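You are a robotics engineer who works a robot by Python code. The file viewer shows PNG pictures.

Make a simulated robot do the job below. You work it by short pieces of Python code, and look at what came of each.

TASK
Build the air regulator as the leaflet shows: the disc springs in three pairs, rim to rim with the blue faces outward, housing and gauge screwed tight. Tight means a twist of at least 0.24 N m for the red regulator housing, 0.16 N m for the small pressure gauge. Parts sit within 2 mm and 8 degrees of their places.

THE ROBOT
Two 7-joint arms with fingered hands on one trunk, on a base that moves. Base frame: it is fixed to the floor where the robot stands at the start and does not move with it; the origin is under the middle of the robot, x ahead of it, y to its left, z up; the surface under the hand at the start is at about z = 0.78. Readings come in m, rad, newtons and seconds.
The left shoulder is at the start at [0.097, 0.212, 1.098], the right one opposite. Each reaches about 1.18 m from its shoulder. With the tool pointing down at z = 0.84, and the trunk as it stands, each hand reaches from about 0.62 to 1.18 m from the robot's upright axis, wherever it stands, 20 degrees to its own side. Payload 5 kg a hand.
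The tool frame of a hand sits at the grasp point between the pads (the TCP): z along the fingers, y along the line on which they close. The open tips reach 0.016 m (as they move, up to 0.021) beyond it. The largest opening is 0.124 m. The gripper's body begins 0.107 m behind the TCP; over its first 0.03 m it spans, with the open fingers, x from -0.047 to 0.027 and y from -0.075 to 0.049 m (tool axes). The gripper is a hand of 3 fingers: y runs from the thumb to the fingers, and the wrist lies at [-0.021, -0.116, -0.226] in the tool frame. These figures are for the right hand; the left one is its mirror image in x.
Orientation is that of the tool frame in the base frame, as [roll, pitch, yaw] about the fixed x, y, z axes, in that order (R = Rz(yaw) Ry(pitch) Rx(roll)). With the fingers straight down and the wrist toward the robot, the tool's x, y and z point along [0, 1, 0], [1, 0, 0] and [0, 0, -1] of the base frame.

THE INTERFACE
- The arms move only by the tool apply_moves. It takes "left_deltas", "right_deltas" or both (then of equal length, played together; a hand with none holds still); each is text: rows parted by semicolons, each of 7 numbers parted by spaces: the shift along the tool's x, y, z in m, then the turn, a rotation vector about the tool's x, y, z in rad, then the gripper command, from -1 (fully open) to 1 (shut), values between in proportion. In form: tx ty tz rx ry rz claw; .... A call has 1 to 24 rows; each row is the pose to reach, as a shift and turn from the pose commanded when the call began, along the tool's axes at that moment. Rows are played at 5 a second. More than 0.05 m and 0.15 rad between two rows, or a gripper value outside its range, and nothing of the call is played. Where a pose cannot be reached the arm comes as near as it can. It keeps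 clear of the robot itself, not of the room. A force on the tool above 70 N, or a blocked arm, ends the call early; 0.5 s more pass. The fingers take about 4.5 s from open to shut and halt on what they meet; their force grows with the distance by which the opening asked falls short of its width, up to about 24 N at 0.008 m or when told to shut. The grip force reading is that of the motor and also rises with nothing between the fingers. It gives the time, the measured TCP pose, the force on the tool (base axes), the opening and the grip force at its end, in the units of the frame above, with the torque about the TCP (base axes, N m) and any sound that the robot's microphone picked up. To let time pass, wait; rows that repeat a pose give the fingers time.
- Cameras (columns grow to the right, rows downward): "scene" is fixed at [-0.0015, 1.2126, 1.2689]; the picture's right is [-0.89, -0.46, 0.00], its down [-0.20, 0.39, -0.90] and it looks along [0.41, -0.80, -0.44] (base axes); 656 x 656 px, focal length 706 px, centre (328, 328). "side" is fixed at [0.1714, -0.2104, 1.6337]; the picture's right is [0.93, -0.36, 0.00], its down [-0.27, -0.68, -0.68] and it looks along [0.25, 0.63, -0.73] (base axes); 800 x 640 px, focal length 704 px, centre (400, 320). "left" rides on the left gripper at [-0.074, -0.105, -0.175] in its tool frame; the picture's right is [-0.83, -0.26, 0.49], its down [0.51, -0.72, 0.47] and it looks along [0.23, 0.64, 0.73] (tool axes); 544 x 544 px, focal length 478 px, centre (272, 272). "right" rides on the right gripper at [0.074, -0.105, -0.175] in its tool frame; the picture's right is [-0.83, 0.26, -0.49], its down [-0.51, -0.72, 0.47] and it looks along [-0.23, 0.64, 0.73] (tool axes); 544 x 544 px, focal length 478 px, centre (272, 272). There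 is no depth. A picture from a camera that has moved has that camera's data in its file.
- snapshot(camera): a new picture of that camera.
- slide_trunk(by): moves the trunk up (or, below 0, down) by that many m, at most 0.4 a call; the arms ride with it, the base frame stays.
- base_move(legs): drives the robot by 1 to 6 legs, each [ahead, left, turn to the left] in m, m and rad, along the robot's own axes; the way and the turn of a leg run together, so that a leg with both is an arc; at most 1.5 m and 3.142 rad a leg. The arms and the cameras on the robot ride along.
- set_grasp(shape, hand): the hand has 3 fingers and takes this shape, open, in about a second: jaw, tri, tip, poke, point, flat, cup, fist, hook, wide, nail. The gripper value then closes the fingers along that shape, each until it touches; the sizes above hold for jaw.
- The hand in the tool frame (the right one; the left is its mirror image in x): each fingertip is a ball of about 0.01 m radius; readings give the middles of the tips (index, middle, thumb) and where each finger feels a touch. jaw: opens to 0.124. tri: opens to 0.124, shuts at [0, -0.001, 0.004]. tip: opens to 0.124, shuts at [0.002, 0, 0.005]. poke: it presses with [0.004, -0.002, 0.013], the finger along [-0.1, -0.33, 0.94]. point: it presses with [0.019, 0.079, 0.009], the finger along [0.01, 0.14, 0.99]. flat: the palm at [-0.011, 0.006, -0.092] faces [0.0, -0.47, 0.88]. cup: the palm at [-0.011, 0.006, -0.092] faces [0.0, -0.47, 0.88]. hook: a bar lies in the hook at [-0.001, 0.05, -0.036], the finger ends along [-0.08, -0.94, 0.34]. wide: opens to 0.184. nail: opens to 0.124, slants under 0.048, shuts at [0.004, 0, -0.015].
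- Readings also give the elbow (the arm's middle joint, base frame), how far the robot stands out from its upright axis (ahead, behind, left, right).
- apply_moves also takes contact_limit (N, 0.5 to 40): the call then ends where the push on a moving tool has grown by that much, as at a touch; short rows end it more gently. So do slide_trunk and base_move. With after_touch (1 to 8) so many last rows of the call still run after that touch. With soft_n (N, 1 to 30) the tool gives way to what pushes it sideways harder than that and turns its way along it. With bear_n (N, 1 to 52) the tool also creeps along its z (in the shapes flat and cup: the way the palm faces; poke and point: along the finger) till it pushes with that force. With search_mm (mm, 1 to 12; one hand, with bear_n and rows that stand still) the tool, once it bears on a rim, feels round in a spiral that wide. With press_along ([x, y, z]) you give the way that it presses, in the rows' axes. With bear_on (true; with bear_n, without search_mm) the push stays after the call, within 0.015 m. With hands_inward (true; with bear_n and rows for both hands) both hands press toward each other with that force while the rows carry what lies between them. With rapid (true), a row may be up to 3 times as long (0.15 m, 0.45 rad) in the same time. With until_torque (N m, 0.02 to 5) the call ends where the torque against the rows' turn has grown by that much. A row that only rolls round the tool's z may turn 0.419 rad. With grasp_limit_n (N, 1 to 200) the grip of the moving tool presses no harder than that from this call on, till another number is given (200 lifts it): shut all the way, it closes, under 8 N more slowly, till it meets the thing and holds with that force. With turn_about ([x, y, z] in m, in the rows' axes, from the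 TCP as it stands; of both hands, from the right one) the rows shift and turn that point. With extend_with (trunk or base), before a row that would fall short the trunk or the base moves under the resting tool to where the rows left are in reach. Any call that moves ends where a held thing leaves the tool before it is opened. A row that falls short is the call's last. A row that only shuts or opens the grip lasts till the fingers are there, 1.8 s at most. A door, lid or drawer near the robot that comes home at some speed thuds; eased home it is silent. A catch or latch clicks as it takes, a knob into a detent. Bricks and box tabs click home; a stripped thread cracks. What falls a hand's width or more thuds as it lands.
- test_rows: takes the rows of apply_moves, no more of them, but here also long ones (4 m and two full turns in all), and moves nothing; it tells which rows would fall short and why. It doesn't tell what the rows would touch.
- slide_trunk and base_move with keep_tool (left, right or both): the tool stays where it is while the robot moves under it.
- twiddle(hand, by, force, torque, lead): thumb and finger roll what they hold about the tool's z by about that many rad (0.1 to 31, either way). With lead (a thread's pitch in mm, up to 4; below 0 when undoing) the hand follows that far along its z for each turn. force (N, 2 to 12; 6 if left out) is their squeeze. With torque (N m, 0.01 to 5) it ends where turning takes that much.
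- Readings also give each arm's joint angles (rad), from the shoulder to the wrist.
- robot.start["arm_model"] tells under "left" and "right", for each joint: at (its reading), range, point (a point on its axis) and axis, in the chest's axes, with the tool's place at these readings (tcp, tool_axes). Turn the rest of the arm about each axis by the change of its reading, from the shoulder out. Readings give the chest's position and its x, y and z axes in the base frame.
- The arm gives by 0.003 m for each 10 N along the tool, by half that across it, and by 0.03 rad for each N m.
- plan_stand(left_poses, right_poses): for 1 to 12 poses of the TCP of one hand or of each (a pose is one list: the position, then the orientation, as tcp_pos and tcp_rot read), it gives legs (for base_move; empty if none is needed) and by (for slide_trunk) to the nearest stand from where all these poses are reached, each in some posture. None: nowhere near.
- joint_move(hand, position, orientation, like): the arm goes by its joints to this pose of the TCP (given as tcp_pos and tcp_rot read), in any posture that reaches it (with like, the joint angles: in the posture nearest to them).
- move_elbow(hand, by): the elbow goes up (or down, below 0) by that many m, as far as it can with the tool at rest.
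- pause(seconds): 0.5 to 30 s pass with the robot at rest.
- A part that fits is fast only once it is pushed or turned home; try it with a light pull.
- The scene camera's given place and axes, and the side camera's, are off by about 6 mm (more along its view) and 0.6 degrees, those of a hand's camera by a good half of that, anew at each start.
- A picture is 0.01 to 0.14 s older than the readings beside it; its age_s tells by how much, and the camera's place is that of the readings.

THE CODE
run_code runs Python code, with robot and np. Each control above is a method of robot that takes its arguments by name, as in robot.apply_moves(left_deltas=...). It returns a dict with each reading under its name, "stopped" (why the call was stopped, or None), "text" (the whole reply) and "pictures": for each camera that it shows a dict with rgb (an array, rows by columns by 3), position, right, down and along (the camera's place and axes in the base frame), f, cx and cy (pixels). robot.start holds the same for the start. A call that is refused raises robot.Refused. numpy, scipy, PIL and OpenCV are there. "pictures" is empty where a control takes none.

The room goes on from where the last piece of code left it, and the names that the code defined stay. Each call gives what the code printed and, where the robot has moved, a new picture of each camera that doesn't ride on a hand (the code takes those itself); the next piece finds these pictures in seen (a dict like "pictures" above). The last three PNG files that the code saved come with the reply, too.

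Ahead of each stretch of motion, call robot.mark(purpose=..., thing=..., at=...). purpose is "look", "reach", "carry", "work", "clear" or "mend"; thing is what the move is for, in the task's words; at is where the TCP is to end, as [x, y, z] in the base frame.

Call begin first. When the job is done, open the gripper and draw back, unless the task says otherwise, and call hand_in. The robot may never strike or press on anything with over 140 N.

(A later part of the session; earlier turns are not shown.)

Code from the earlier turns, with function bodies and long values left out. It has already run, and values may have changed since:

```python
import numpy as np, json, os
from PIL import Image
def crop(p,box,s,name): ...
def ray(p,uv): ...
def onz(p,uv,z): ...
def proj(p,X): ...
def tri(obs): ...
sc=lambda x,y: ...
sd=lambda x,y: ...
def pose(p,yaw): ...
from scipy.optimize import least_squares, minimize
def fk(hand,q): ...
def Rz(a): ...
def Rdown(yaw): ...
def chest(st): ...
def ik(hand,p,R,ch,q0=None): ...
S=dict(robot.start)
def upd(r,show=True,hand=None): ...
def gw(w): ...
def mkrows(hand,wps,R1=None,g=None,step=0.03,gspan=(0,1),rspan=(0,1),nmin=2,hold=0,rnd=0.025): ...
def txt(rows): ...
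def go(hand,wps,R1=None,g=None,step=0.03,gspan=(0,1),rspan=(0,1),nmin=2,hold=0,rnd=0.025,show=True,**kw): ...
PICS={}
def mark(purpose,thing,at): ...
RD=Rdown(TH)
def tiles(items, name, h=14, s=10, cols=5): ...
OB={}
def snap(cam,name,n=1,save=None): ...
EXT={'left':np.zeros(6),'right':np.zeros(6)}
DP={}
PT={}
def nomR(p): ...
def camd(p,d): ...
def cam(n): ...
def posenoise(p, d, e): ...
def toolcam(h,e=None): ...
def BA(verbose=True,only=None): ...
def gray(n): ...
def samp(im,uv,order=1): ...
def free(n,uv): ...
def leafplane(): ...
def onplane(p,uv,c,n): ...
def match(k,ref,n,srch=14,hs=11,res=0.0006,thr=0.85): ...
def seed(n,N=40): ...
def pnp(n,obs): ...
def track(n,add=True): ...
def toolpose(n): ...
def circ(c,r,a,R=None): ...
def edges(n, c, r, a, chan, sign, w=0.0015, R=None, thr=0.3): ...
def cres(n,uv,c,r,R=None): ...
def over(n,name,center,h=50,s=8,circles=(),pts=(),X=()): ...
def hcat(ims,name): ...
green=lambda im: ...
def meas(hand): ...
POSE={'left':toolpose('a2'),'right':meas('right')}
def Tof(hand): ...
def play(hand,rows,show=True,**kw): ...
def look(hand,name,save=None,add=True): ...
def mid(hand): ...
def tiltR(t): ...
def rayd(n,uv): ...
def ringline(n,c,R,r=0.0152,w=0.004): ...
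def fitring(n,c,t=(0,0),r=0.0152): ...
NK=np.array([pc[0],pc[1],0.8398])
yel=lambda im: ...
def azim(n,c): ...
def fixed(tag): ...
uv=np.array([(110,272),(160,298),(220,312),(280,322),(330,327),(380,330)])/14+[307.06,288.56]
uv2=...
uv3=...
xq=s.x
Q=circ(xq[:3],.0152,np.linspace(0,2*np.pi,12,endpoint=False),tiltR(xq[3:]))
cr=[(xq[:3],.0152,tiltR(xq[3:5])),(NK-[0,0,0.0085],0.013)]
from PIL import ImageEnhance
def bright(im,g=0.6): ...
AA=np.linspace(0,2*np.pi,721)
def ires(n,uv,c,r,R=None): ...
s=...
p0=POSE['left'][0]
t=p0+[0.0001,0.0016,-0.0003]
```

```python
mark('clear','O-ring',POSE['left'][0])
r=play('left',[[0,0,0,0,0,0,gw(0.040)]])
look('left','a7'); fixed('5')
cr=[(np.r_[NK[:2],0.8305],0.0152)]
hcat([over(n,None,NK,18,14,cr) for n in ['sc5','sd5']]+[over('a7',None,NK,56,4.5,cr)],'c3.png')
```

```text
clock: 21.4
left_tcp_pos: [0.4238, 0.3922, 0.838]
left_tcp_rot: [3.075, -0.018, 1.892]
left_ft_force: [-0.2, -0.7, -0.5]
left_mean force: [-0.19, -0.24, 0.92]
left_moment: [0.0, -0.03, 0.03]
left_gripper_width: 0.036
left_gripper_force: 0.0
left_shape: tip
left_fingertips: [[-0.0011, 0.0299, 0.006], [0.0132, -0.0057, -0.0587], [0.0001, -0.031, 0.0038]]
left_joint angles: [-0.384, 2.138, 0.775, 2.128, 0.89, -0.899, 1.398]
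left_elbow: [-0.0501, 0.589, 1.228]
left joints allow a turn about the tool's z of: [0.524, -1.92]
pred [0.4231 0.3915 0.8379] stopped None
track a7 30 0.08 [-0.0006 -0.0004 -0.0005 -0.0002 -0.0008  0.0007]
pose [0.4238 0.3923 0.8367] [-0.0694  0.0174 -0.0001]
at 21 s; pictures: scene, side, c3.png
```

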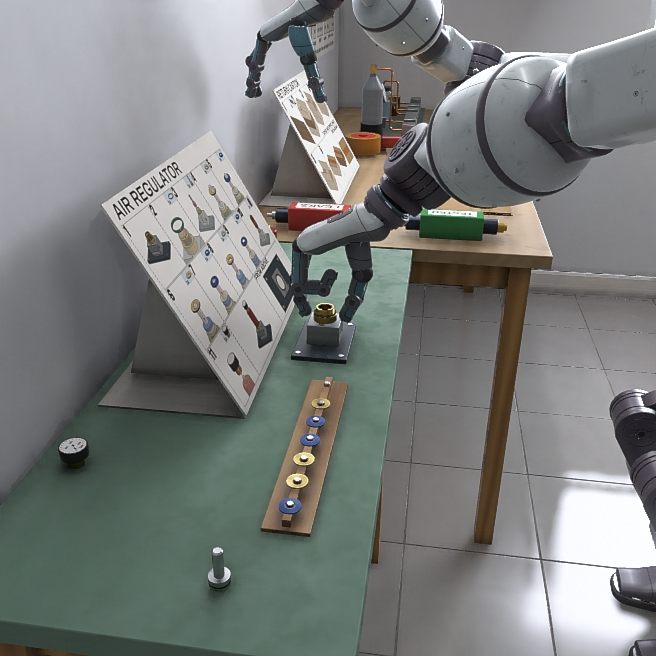

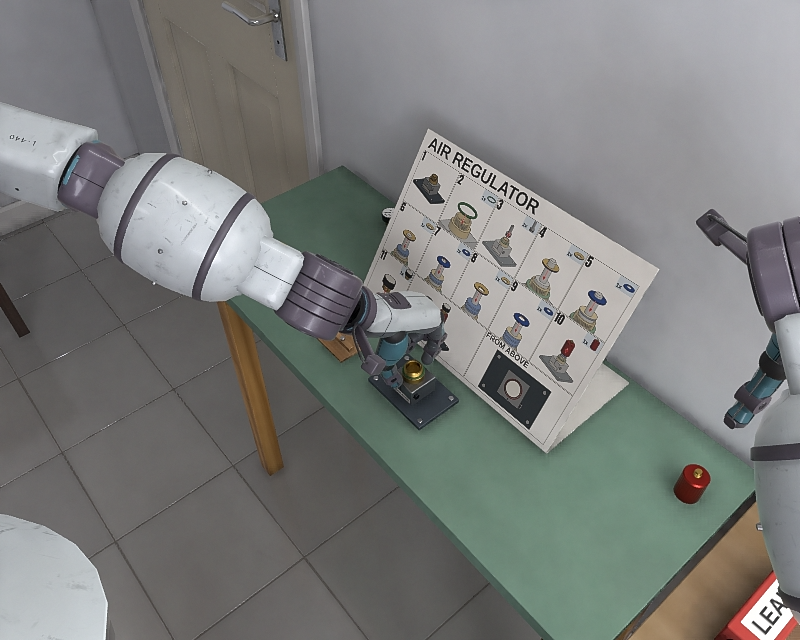

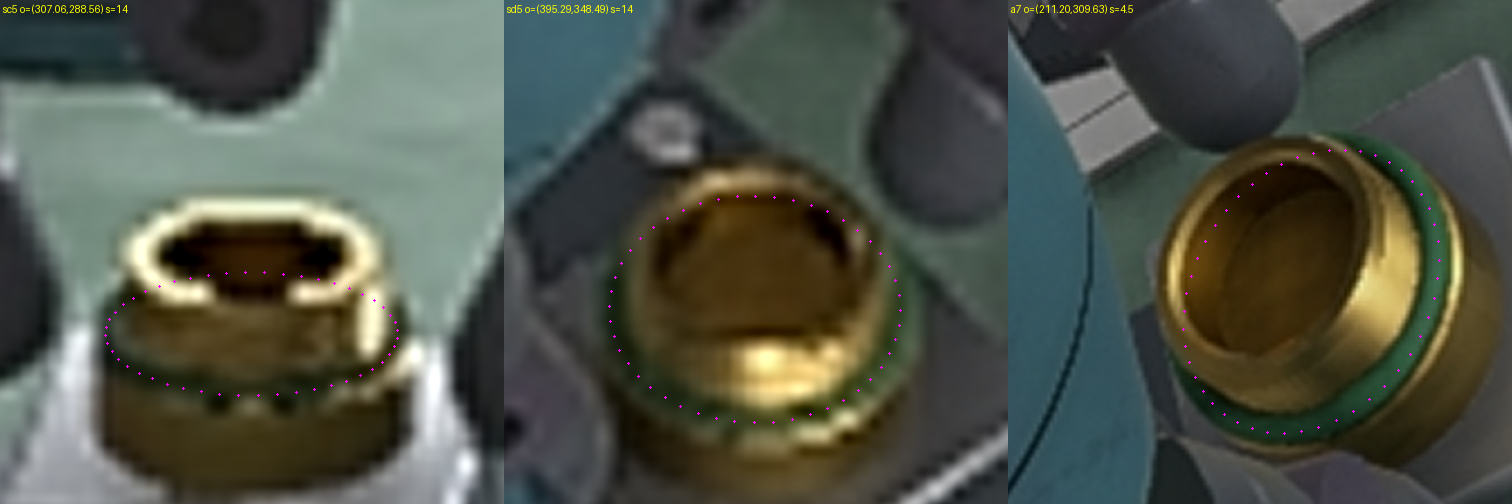

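```python
st=PT['stemtop'].copy(); print(st)
OFF=np.array([-0.001,0.0005,0.0047])
p0=POSE['left'][0]; t=np.r_[st[:2],0.84]-RD@OFF
mark('reach','stem',np.r_[t[:2],0.812])
r=go('left',[p0+[0,0,0.05],t+[0,0,0.03],t],RD,gw(0.028),step=0.045,gspan=(0.3,0.8),rspan=(0.1,0.8))
look('left','b1',save='c1.png'); fixed('6')
cs=[(st,0.0045),(np.r_[st[:2],0.789],0.0097),(np.r_[st[:2],0.78],0.0097)]
hcat([over('sc6',None,st-[0,0,0.02],32,8,cs),over('sd6',None,st-[0,0,0.02],18,14,cs),over('b1',None,st-[0,0,0.02],56,4.5,cs)],'c3.png')
```

```text
[0.2941 0.8461 0.8177]
clock: 25.3
left_tcp_pos: [0.2939, 0.8464, 0.8459]
left_tcp_rot: [3.141, 0.003, 1.887]
left_ft_force: [0.0, -0.3, -0.6]
left_moment: [-0.01, 0.0, -0.01]
left_gripper_width: 0.0253
left_gripper_force: 0.0
left_shape: tip
left_fingertips: [[-0.0013, 0.0236, 0.0065], [0.0133, -0.0051, -0.0566], [0.0002, -0.0256, 0.0043]]
left_joint angles: [-0.276, 1.777, 0.668, 1.33, 1.864, -0.733, -0.173]
left_elbow: [-0.2019, 0.6148, 1.147]
left joints allow a turn about the tool's z of: [1.396, -3.142]
pred [0.2933 0.8468 0.8447] stopped None
track b1 few 0
pose [0.2935 0.8467 0.8451] [-0.0002 -0.0009  0.0012]
at 25 s; pictures: scene, side, c1.png, c3.png
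```

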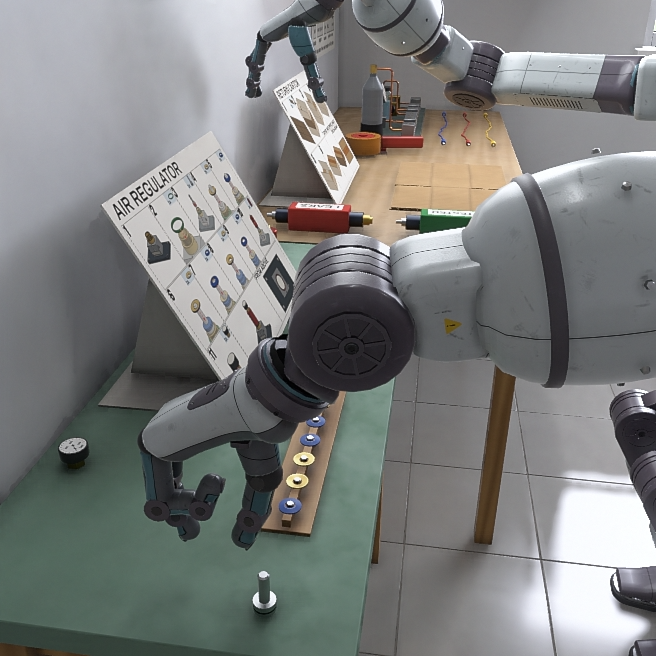

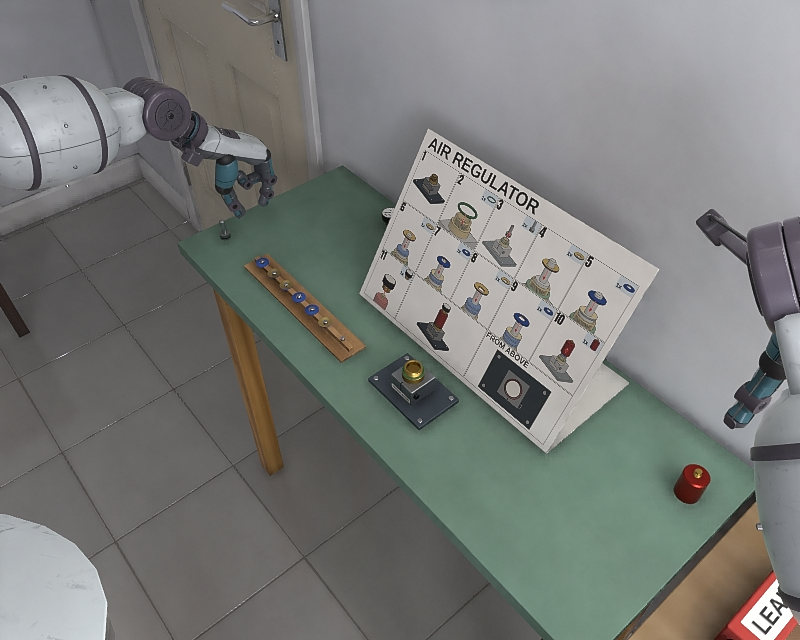

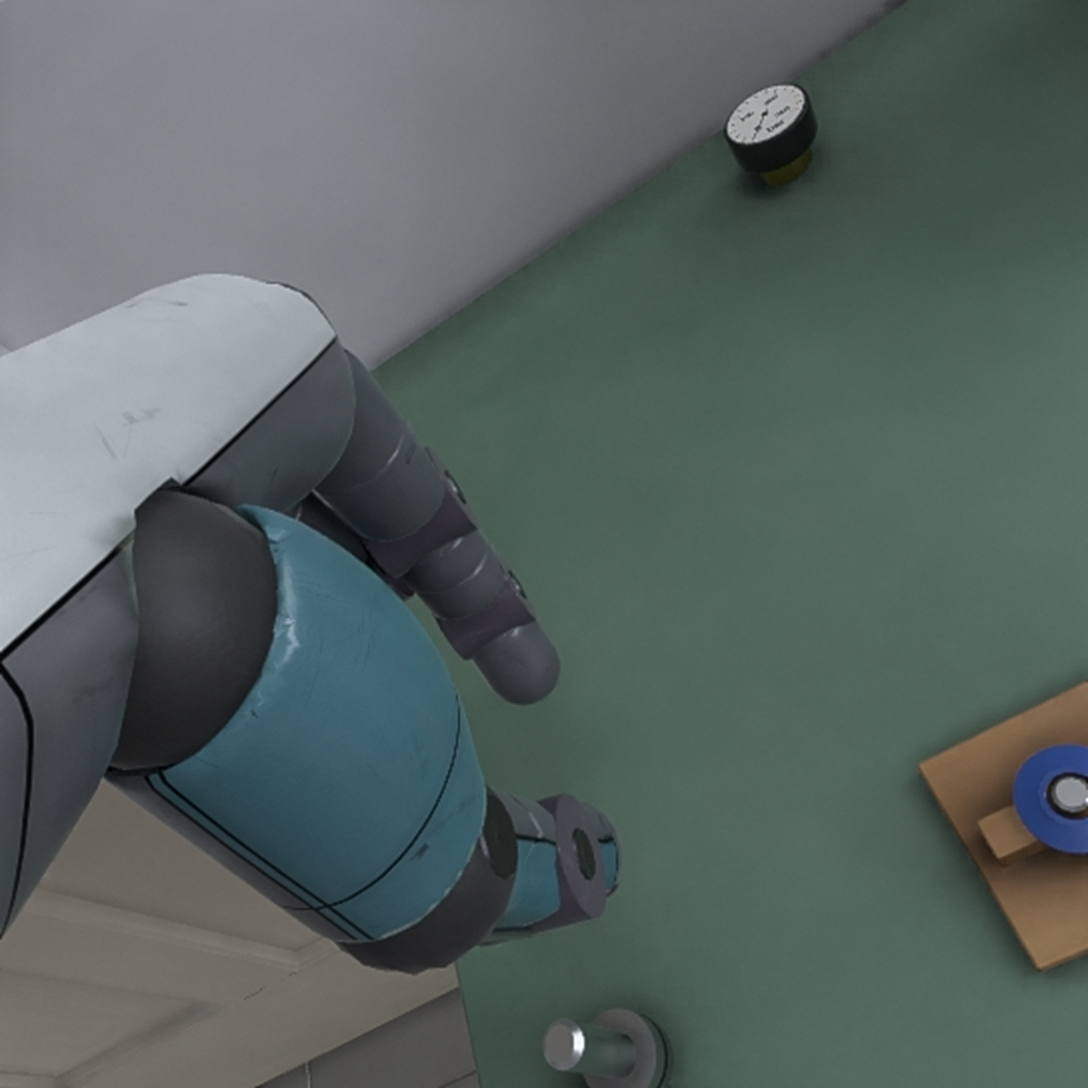

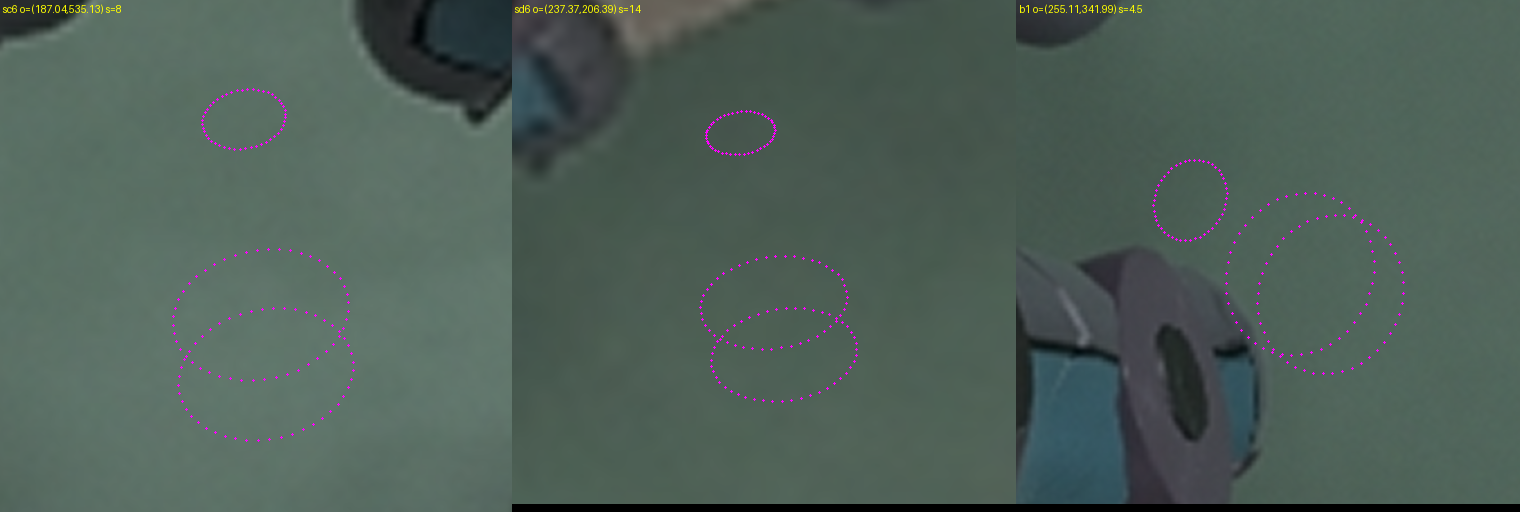

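```python
OB['rackc3']['b1']=(459.5,384.2); OB['rackc4']['b1']=(520.5,485); OB['peg6']['b1']=(536,396.5)
OB['stem2']={'sc1':(263.8,574.5),'sd1':(223,221),'b1':(281,521.7)}
OB['gauge']={'sc1':(40+163/5,420+128/5),'b1':(382.6,57.3)}
tiles([(PICS[{'sc1':'sc6','sd1':'sd6'}.get(n,n)],uv,k+' '+n) for k in ['rackc3','rackc4','peg6','stem2','gauge'] for n,uv in OB[k].items()],'c1.png',h=14,s=10,cols=5)
for n in ['a5','a6']:
    for k in OB: OB[k].pop(n,None)
BA(); st=PT['stem2']; print(st,PT['gauge'],toolpose('b1')[0],PT['neck'],PT['scr3'])
cs=[(st,0.0045),(np.r_[st[:2],0.789],0.0097),(np.r_[st[:2],0.78],0.0097)]
hcat([over('sc6',None,st-[0,0,0.02],32,8,cs),over('sd6',None,st-[0,0,0.02],18,14,cs),over('b1',None,st-[0,0,0.02],42,6,cs)],'c3.png')
```

```text
EXT {'left': array([-0.0004, -0.0014, -0.0035,  0.0013, -0.0004, -0.007 ]), 'right': array([ 0.0026, -0.0009,  0.0039,  0.0014,  0.0034, -0.0005])}
a1 41 med 0.03 rms 0.1 [-0.0003 -0.0015 -0.0039  0.0016 -0.0014 -0.0078]
a2 27 med 0.03 rms 0.09 [-0.0007 -0.0009 -0.0031  0.0011 -0.001  -0.0068]
a3 20 med 0.04 rms 0.1 [-0.0002 -0.0017 -0.0034  0.0011  0.0002 -0.0066]
a4 30 med 0.04 rms 0.06 [-0.0003 -0.0008 -0.0036  0.0013  0.0005 -0.0082]
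a7 30 med 0.03 rms 0.06 [-0.0008 -0.0018 -0.0037  0.0011 -0.0009 -0.0065]
b1 5 med 0.14 rms 0.85 [-0.0004 -0.0018 -0.0032  0.0018 -0.0001 -0.006 ]
l0 49 med 0.03 rms 0.16 [-0.0003 -0.0014 -0.0033  0.0009 -0.0002 -0.008 ]
r0 1 med 0.02 rms 0.03 [ 0.0027 -0.0009  0.0039  0.0015  0.0036 -0.0005]
sc1 19 med 0.05 rms 0.91 [ 0.0021  0.0079 -0.0038 -0.0003 -0.0037 -0.0069]
sd1 23 med 0.1 rms 0.28 [ 0.0031 -0.0014  0.0008  0.0031 -0.0043  0.0006]
[0.2363 0.8526 0.8186] [0.536  0.7788 0.8035] [0.2926 0.8465 0.8442] [0.4262 0.3892 0.8389] [0.4131 0.3318 0.7885]
at 25 s; pictures: c1.png, c3.png
```

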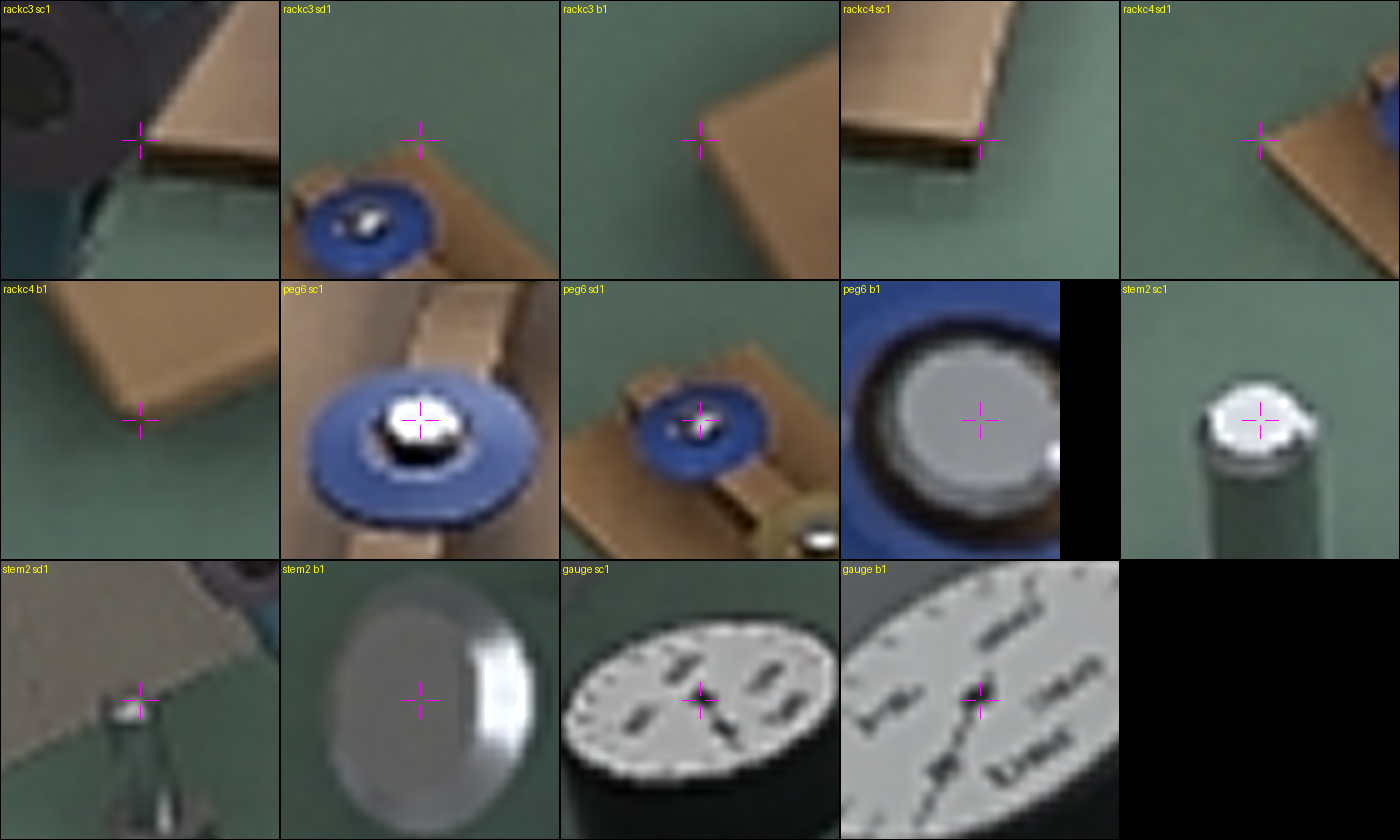

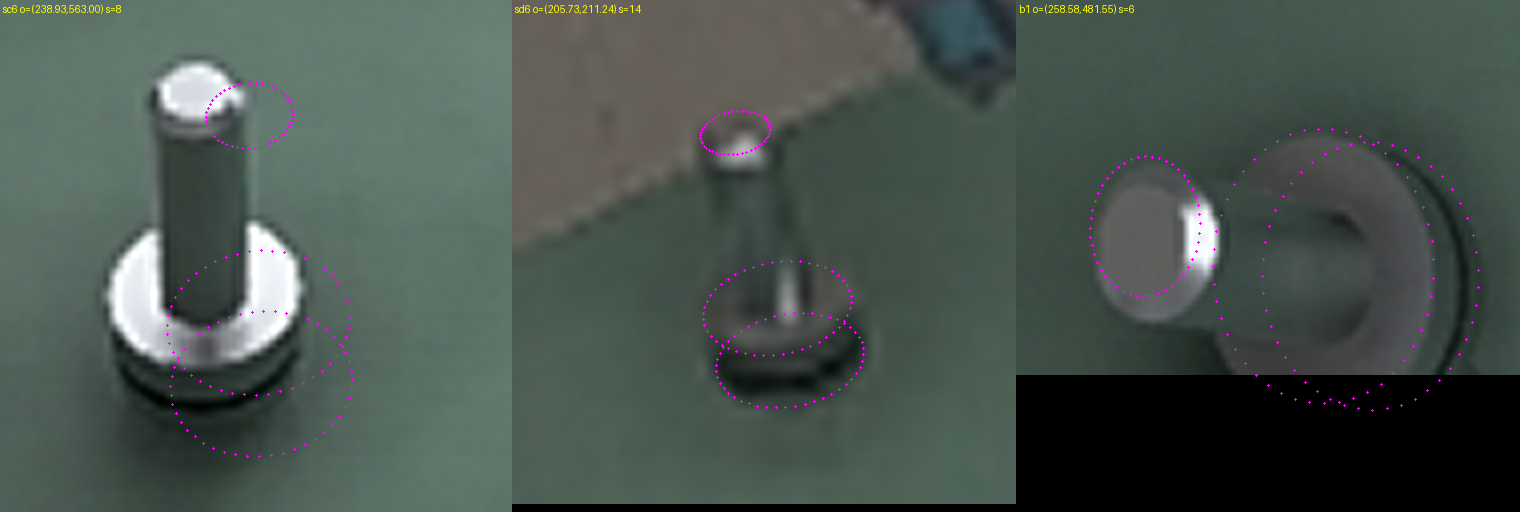

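```python
snap('left','b1b'); fixed('7')
print([PICS[n]['age_s'] for n in ['b1','b1b','sc6','sc7','sd6','sd7']],[np.abs(PICS[a]['rgb'].astype(int)-PICS[b]['rgb']).max() for a,b in [('b1','b1b'),('sc6','sc7'),('sd6','sd7')]])
OB['rackc3']['b1']=(460.0,382.6); OB['rackc4']['b1']=(519.3,484); OB['peg6']['b1']=(535.2,396.3); OB['gauge']['b1']=(382.4,57.0)
o={'sc1':(263.3,574.3),'sd1':(222.2,221),'b1':(279.6,522.0)}; OB.pop('stem2'); PT.pop('stem2')
BA()
for a,b in [('sc1','sd1'),('sc1','b1'),('sd1','b1')]: print(a,b,tri([(cam(a),o[a]),(cam(b),o[b])]))
for a in o: print(a,onz(cam(a),o[a],0.8177))
print(toolpose('b1')[0])
for k in ['rackc3','rackc4','peg6','gauge']: print(k,PT[k],{n:proj(cam(n),PT[k])-uv for n,uv in OB[k].items()})
```

```text
[0.046, 0.046, 0.097, 0.097, 0.049, 0.049] [np.int64(28), np.int64(5), np.int64(5)]
EXT {'left': array([-0.0004, -0.0013, -0.0036,  0.0016, -0.0002, -0.0068]), 'right': array([ 0.0026, -0.0008,  0.0038,  0.0013,  0.0033, -0.0005])}
a1 41 med 0.03 rms 0.1 [-0.0003 -0.0014 -0.004   0.002  -0.0011 -0.0074]
a2 27 med 0.03 rms 0.09 [-0.0007 -0.0008 -0.0031  0.0016 -0.0006 -0.0064]
a3 20 med 0.04 rms 0.1 [-0.0002 -0.0017 -0.0034  0.0014  0.0004 -0.0062]
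a4 30 med 0.04 rms 0.06 [-0.0004 -0.0007 -0.0037  0.0017  0.0008 -0.0078]
a7 30 med 0.03 rms 0.06 [-0.0008 -0.0017 -0.0039  0.0014 -0.0006 -0.0061]
b1 4 med 0.09 rms 0.1 [-0.0006 -0.0017 -0.0036  0.0016 -0.0002 -0.0069]
l0 49 med 0.03 rms 0.16 [-0.0002 -0.0014 -0.0034  0.0013  0.     -0.0076]
r0 1 med 0.02 rms 0.03 [ 0.0026 -0.0009  0.0039  0.0015  0.0036 -0.0005]
sc1 18 med 0.06 rms 0.15 [ 0.0012  0.008  -0.0033 -0.     -0.0026 -0.0056]
sd1 22 med 0.08 rms 0.25 [ 0.0015 -0.0022  0.0009  0.0023 -0.0029  0.0013]
sc1 sd1 (array([0.2391, 0.8531, 0.8186]), [0.0029, 0.0029])
sc1 b1 (array([0.2379, 0.8537, 0.82  ]), [0.0034, 0.0034])
sd1 b1 (array([0.2358, 0.8544, 0.8161]), [0.0007, 0.0007])
sc1 [0.2428 0.8522 0.8177]
sd1 [0.2364 0.8524 0.8177]
b1 [0.235  0.8534 0.8177]
[0.2923 0.8465 0.8445]
rackc3 [0.2963 0.7733 0.7827] {'sc1': array([ 0.2335, -0.084 ]), 'sd1': array([-0.1437,  0.5416]), 'b1': array([-0.1808, -0.1273])}
rackc4 [0.2496 0.7579 0.7828] {'sc1': array([-0.1592, -0.2422]), 'sd1': array([0.0034, 0.4445]), 'b1': array([-0.0853,  0.0849])}
peg6 [0.281  0.7428 0.7966] {'sc1': array([-0.0583,  0.1949]), 'sd1': array([-0.0842, -0.3439]), 'b1': array([ 0.1019, -0.0323])}
gauge [0.5355 0.779  0.8044] {'sc1': array([-0.0105, -0.0214]), 'b1': array([0.0042, 0.0143])}
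at 25 s; pictures: none, as the robot has not moved
```

```python
POSE['left']=toolpose('b1')
st=np.array([0.229,0.854,0.8177])
t=np.r_[st[:2],0.838]-RD@OFF
mark('reach','stem',np.r_[t[:2],0.812])
r=go('left',[t],RD,None,step=0.025)
snap('left','b2',save='c1.png'); fixed('7')
cs=[(st,0.0045),(np.r_[st[:2],0.789],0.0097),(np.r_[st[:2],0.78],0.0097)]
hcat([over('sc7',None,st-[0,0,0.02],32,8,cs),over('sd7',None,st-[0,0,0.02],18,14,cs),over('b2',None,st-[0,0,0.02],42,6,cs)],'c3.png')
```

```text
clock: 26.5
left_tcp_pos: [0.2302, 0.8534, 0.8442]
left_tcp_rot: [3.14, -0.007, 1.888]
left_ft_force: [-0.4, 0.2, -0.6]
left_moment: [0.02, -0.04, -0.04]
left_gripper_width: 0.0253
left_gripper_force: 0.0
left_shape: tip
left_fingertips: [[-0.0013, 0.0236, 0.0065], [0.0133, -0.0051, -0.0566], [0.0002, -0.0256, 0.0043]]
left_joint angles: [-0.154, 1.614, 0.674, 1.407, 1.726, -0.836, -0.19]
left_elbow: [-0.2638, 0.6102, 1.1095]
left joints allow a turn about the tool's z of: [1.745, -3.491]
pred [0.2282 0.8548 0.8427] stopped None
at 27 s; pictures: scene, side, c1.png, c3.png
```

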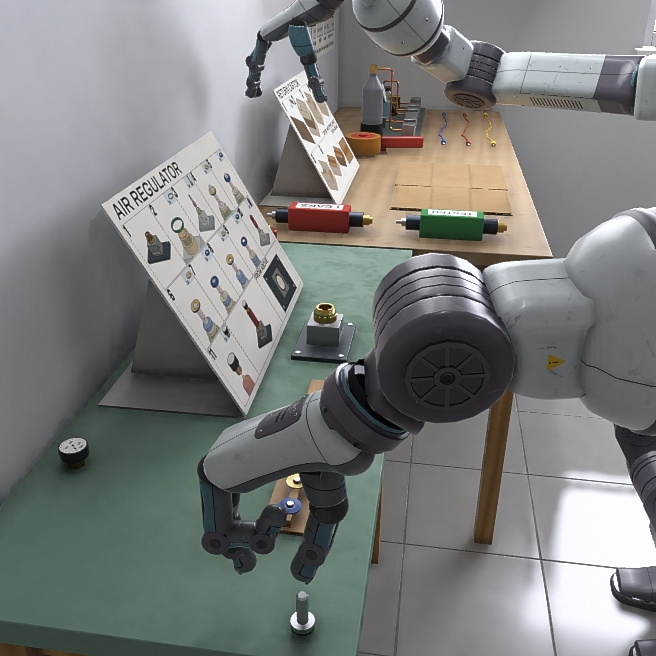

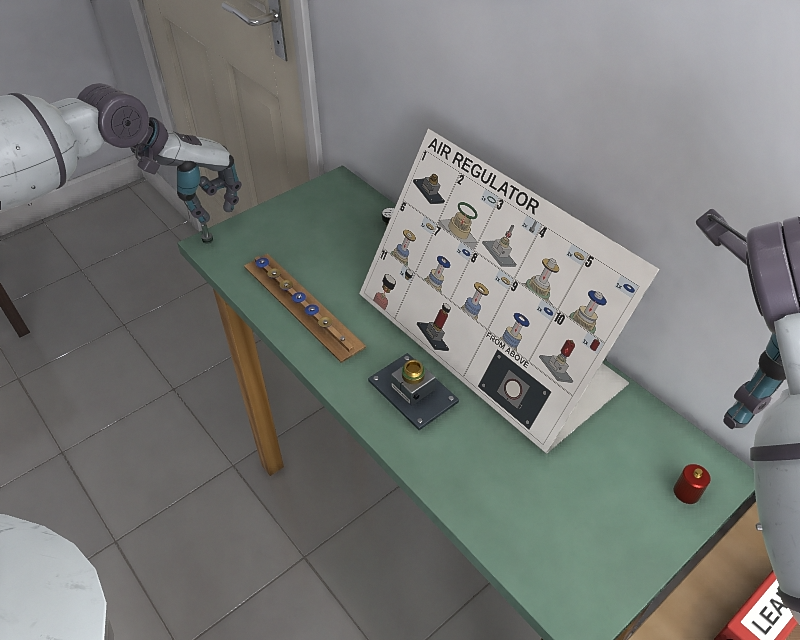

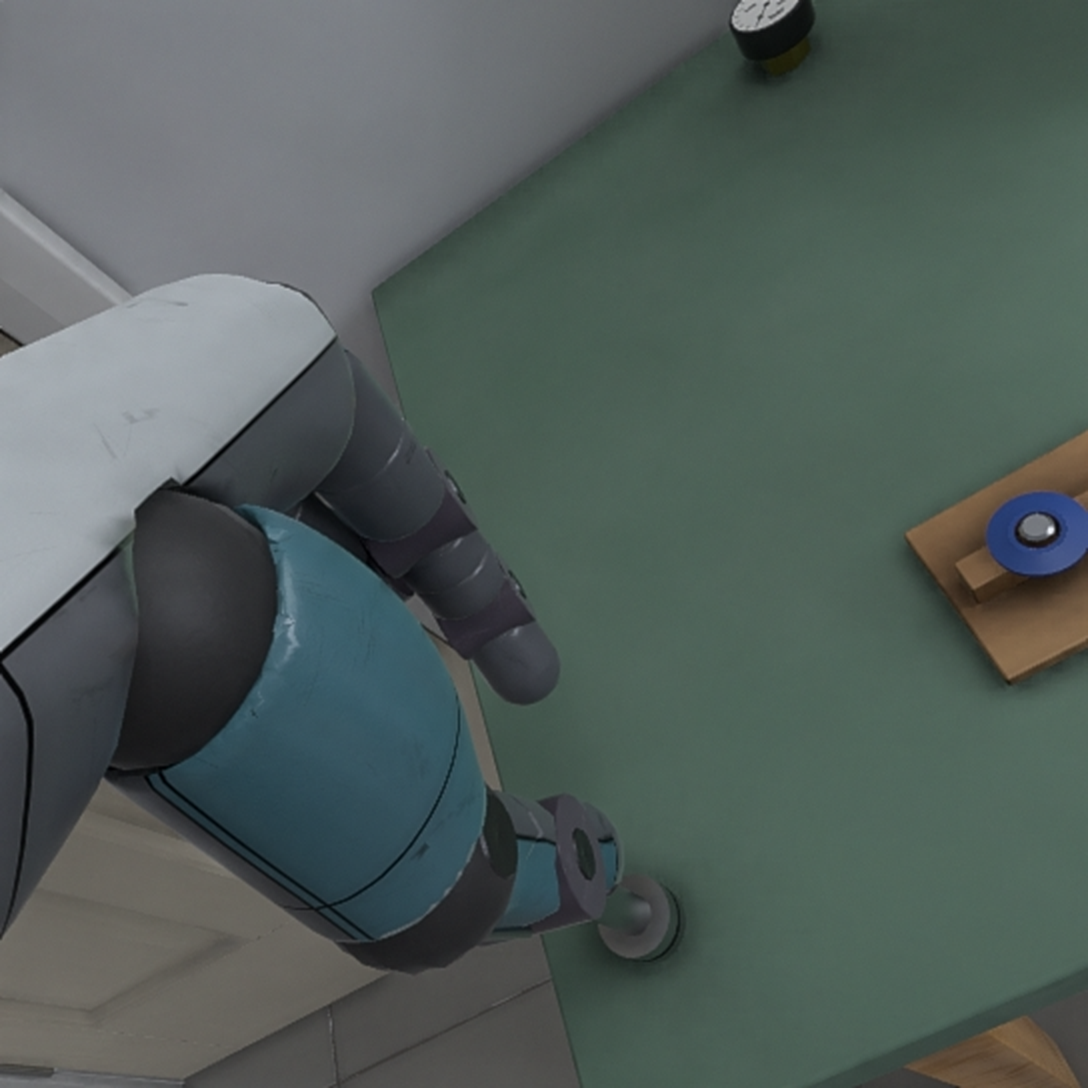

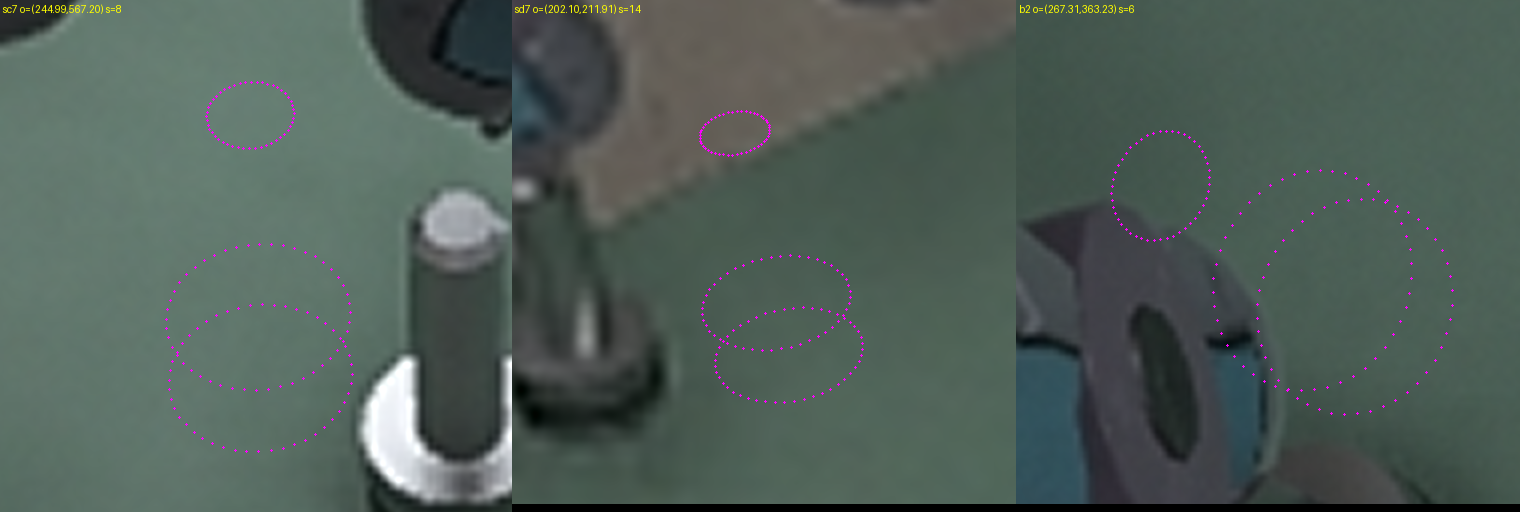

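```python
ob={'rackc3':(452.6,267.8),'rackc4':(503.5,340.2),'peg6':(519,263)}
print(pnp('b2',ob),toolpose('b2')[0])
a=(244.99+456/8,567.2+220/8); b=(202.1+(527-512)/14,211.91+181/14)
st,e=tri([(cam('sc1'),a),(cam('sd1'),b)]); print(st,e,onz(cam('sc1'),a,0.8177),[PICS[n]['age_s'] for n in ['b2','sc7','sd7']])
cs=[(st,0.0037),(np.r_[st[:2],0.789],0.0097),(np.r_[st[:2],0.789],0.005),(np.r_[st[:2],0.779],0.0097)]
hcat([over('sc7',None,st-[0,0,0.02],32,8,cs),over('sd7',None,st-[0,0,0.02],18,14,cs),bright(over('b2',None,st-[0,0,0.025],42,6,cs))],'c3.png')
tiles([(PICS['b2'],uv,k) for k,uv in ob.items()],'c1.png')
```

```text
0.36175646634350755 [0.2297 0.8545 0.8425]
[0.2028 0.8557 0.8169] [0.0009, 0.0009] [0.2034 0.8563 0.8177] [0.046, 0.097, 0.049]
at 27 s; pictures: c3.png, c1.png
```

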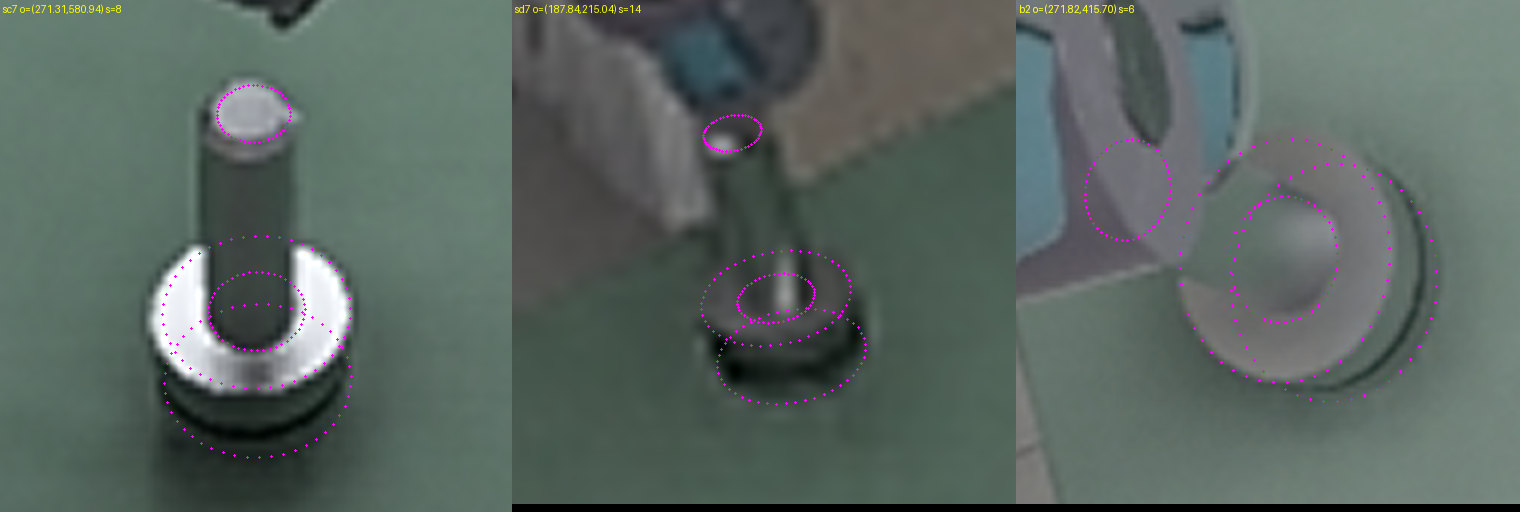

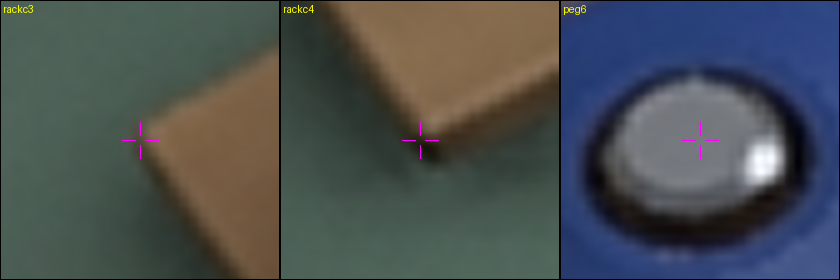

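```python
POSE['left']=toolpose('b2'); OFF=np.array([-0.0007,-0.0003,0.005])
t=np.r_[st[:2],0.806]-RD@OFF
mark('reach','stem',t)
r=go('left',[t+[0,0,0.031],t],RD,None,step=0.012,rnd=0.008)
snap('left','b3',save='c1.png'); fixed('7')
hcat([over('sc7',None,st-[0,0,0.012],50,5,cs),over('sd7',None,st-[0,0,0.012],25,10,cs),bright(over('b3',None,st-[0,0,0.012],50,5,cs))],'c3.png')
```

```text
clock: 28.3
left_tcp_pos: [0.2029, 0.8568, 0.8122]
left_tcp_rot: [-3.137, 0.004, 1.889]
left_ft_force: [0.5, -0.2, -0.1]
left_moment: [-0.03, -0.02, 0.0]
left_gripper_width: 0.0253
left_gripper_force: 0.0
left_shape: tip
left_fingertips: [[-0.0013, 0.0236, 0.0065], [0.0133, -0.0051, -0.0566], [0.0002, -0.0256, 0.0043]]
left_joint angles: [-0.143, 1.555, 0.651, 1.415, 1.719, -0.829, -0.23]
left_elbow: [-0.2856, 0.6038, 1.0888]
left joints allow a turn about the tool's z of: [2.269, -3.491]
pred [0.2028 0.8565 0.811 ] stopped None
at 28 s; pictures: scene, side, c1.png, c3.png
```

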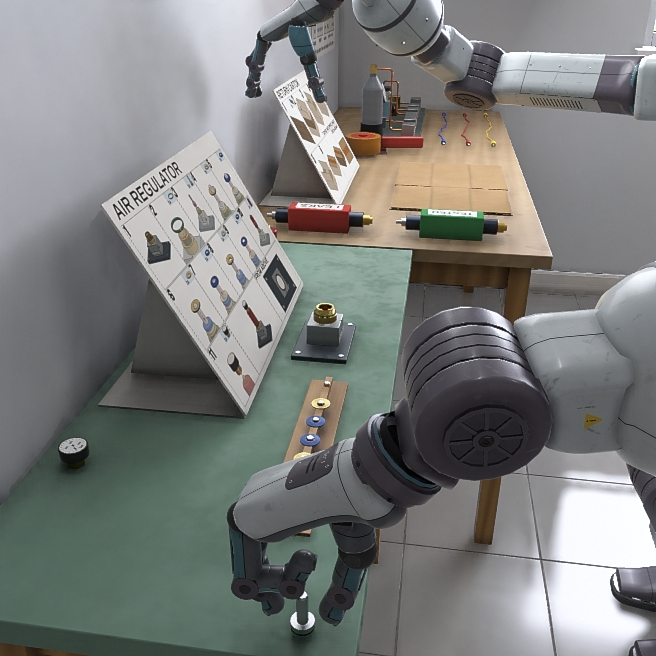

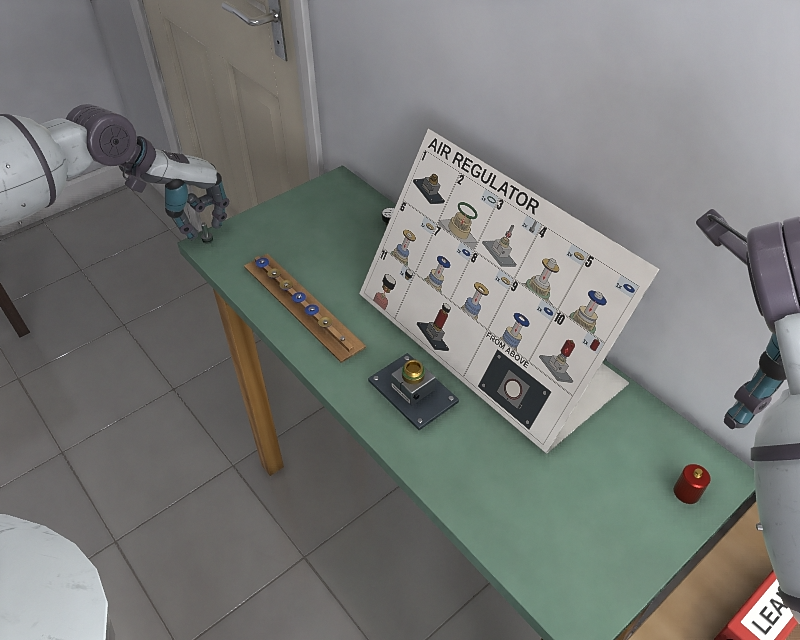

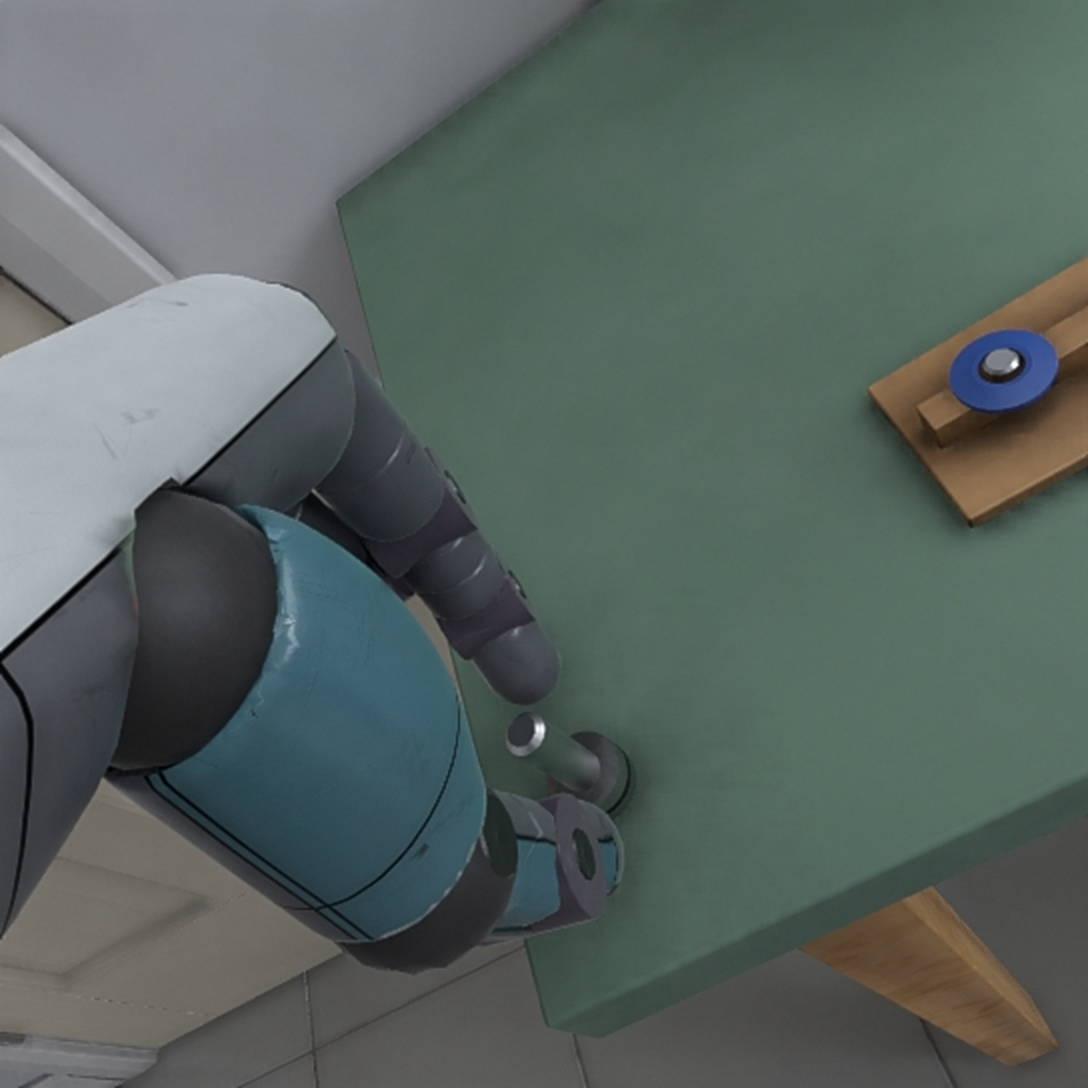

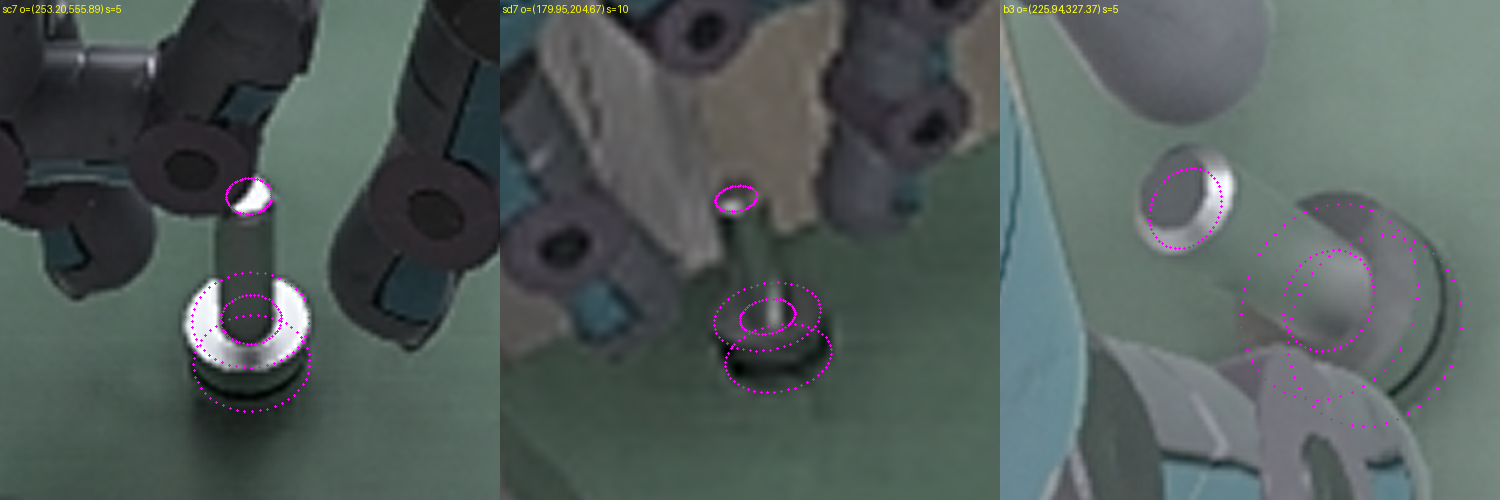

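```python
OB['rackc3']['b2']=(453,267.5); OB['rackc4']['b2']=(504,339.4); OB['peg6']['b2']=(518.4,262.5)
OB['rackc3']['b3']=(434,194.2); OB['rackc4']['b3']=(485,259); OB['peg6']['b3']=(500.3,179.3)
OB['stem2']={'sc1':(302.2,594.7),'sd1':b,'b3':(261.14,365.8)}
OB['tcorner']={'b2':(185.8,145.8),'b3':(168.2,101.2)}
BA(False); st=PT['stem2']; p,R=toolpose('b3'); POSE['left']=(p,R); off=R.T@(st-p); print(st,p,off,EXT['left'])
print({n:proj(cam(n),st)-uv for n,uv in OB['stem2'].items()})
print(proj(toolcam('left'),S['left_fingertips']))
if abs(off[0]+0.0006)<0.0012:
    mark('reach','stem',p)
    r=play('left',[[0,0,0,0,0,0,1]],grasp_limit_n=6)
    snap('left','b4'); fixed('7'); DP['b4']=DP['b3']; PICS['b4'].update({k:PICS['b3'][k] for k in ['position','right','down','along']})
    cs=[(st,0.0033),(np.r_[st[:2],0.789],0.0097),(np.r_[st[:2],0.789],0.005)]
    hcat([over('sc7',None,st-[0,0,0.012],50,5,cs),over('sd7',None,st-[0,0,0.012],25,10,cs),bright(over('b4',None,st-[0,0,0.012],50,5,cs))],'c3.png')
```

```text
[0.204  0.8559 0.8177] [0.2023 0.8564 0.8122] [-0.0011  0.0014 -0.0056] [-0.0003 -0.0011 -0.0027  0.0022 -0.0007 -0.0055]
{'sc1': array([0.2089, 0.1439]), 'sd1': array([ 0.2979, -0.5113]), 'b3': array([ 0.063, -0.026])}
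[[263.071  335.3761]
 [161.6565 352.4727]
 [286.1692 429.0878]]
clock: 29.9
left_tcp_pos: [0.2028, 0.8568, 0.8124]
left_tcp_rot: [-3.136, 0.003, 1.89]
left_ft_force: [0.5, -0.7, 0.5]
left_mean force: [0.16, 0.2, -0.07]
left_moment: [0.02, 0.02, 0.02]
left_gripper_width: 0.0031
left_gripper_force: 6.3
left_shape: tip
left_fingertips: [[-0.0038, 0.0104, 0.0057], [0.0131, -0.0048, -0.0641], [-0.0002, -0.0144, 0.0041]]
left_touch: [[-0.0022, 0.0033, 0.0042], -, [-0.0008, -0.0053, 0.0039]]
left_joint angles: [-0.143, 1.555, 0.651, 1.415, 1.717, -0.829, -0.23]
left_elbow: [-0.2856, 0.6038, 1.0888]
left joints allow a turn about the tool's z of: [2.269, -3.491]
pred [0.2023 0.8564 0.8122] stopped None
at 30 s; pictures: scene, side, c3.png
```

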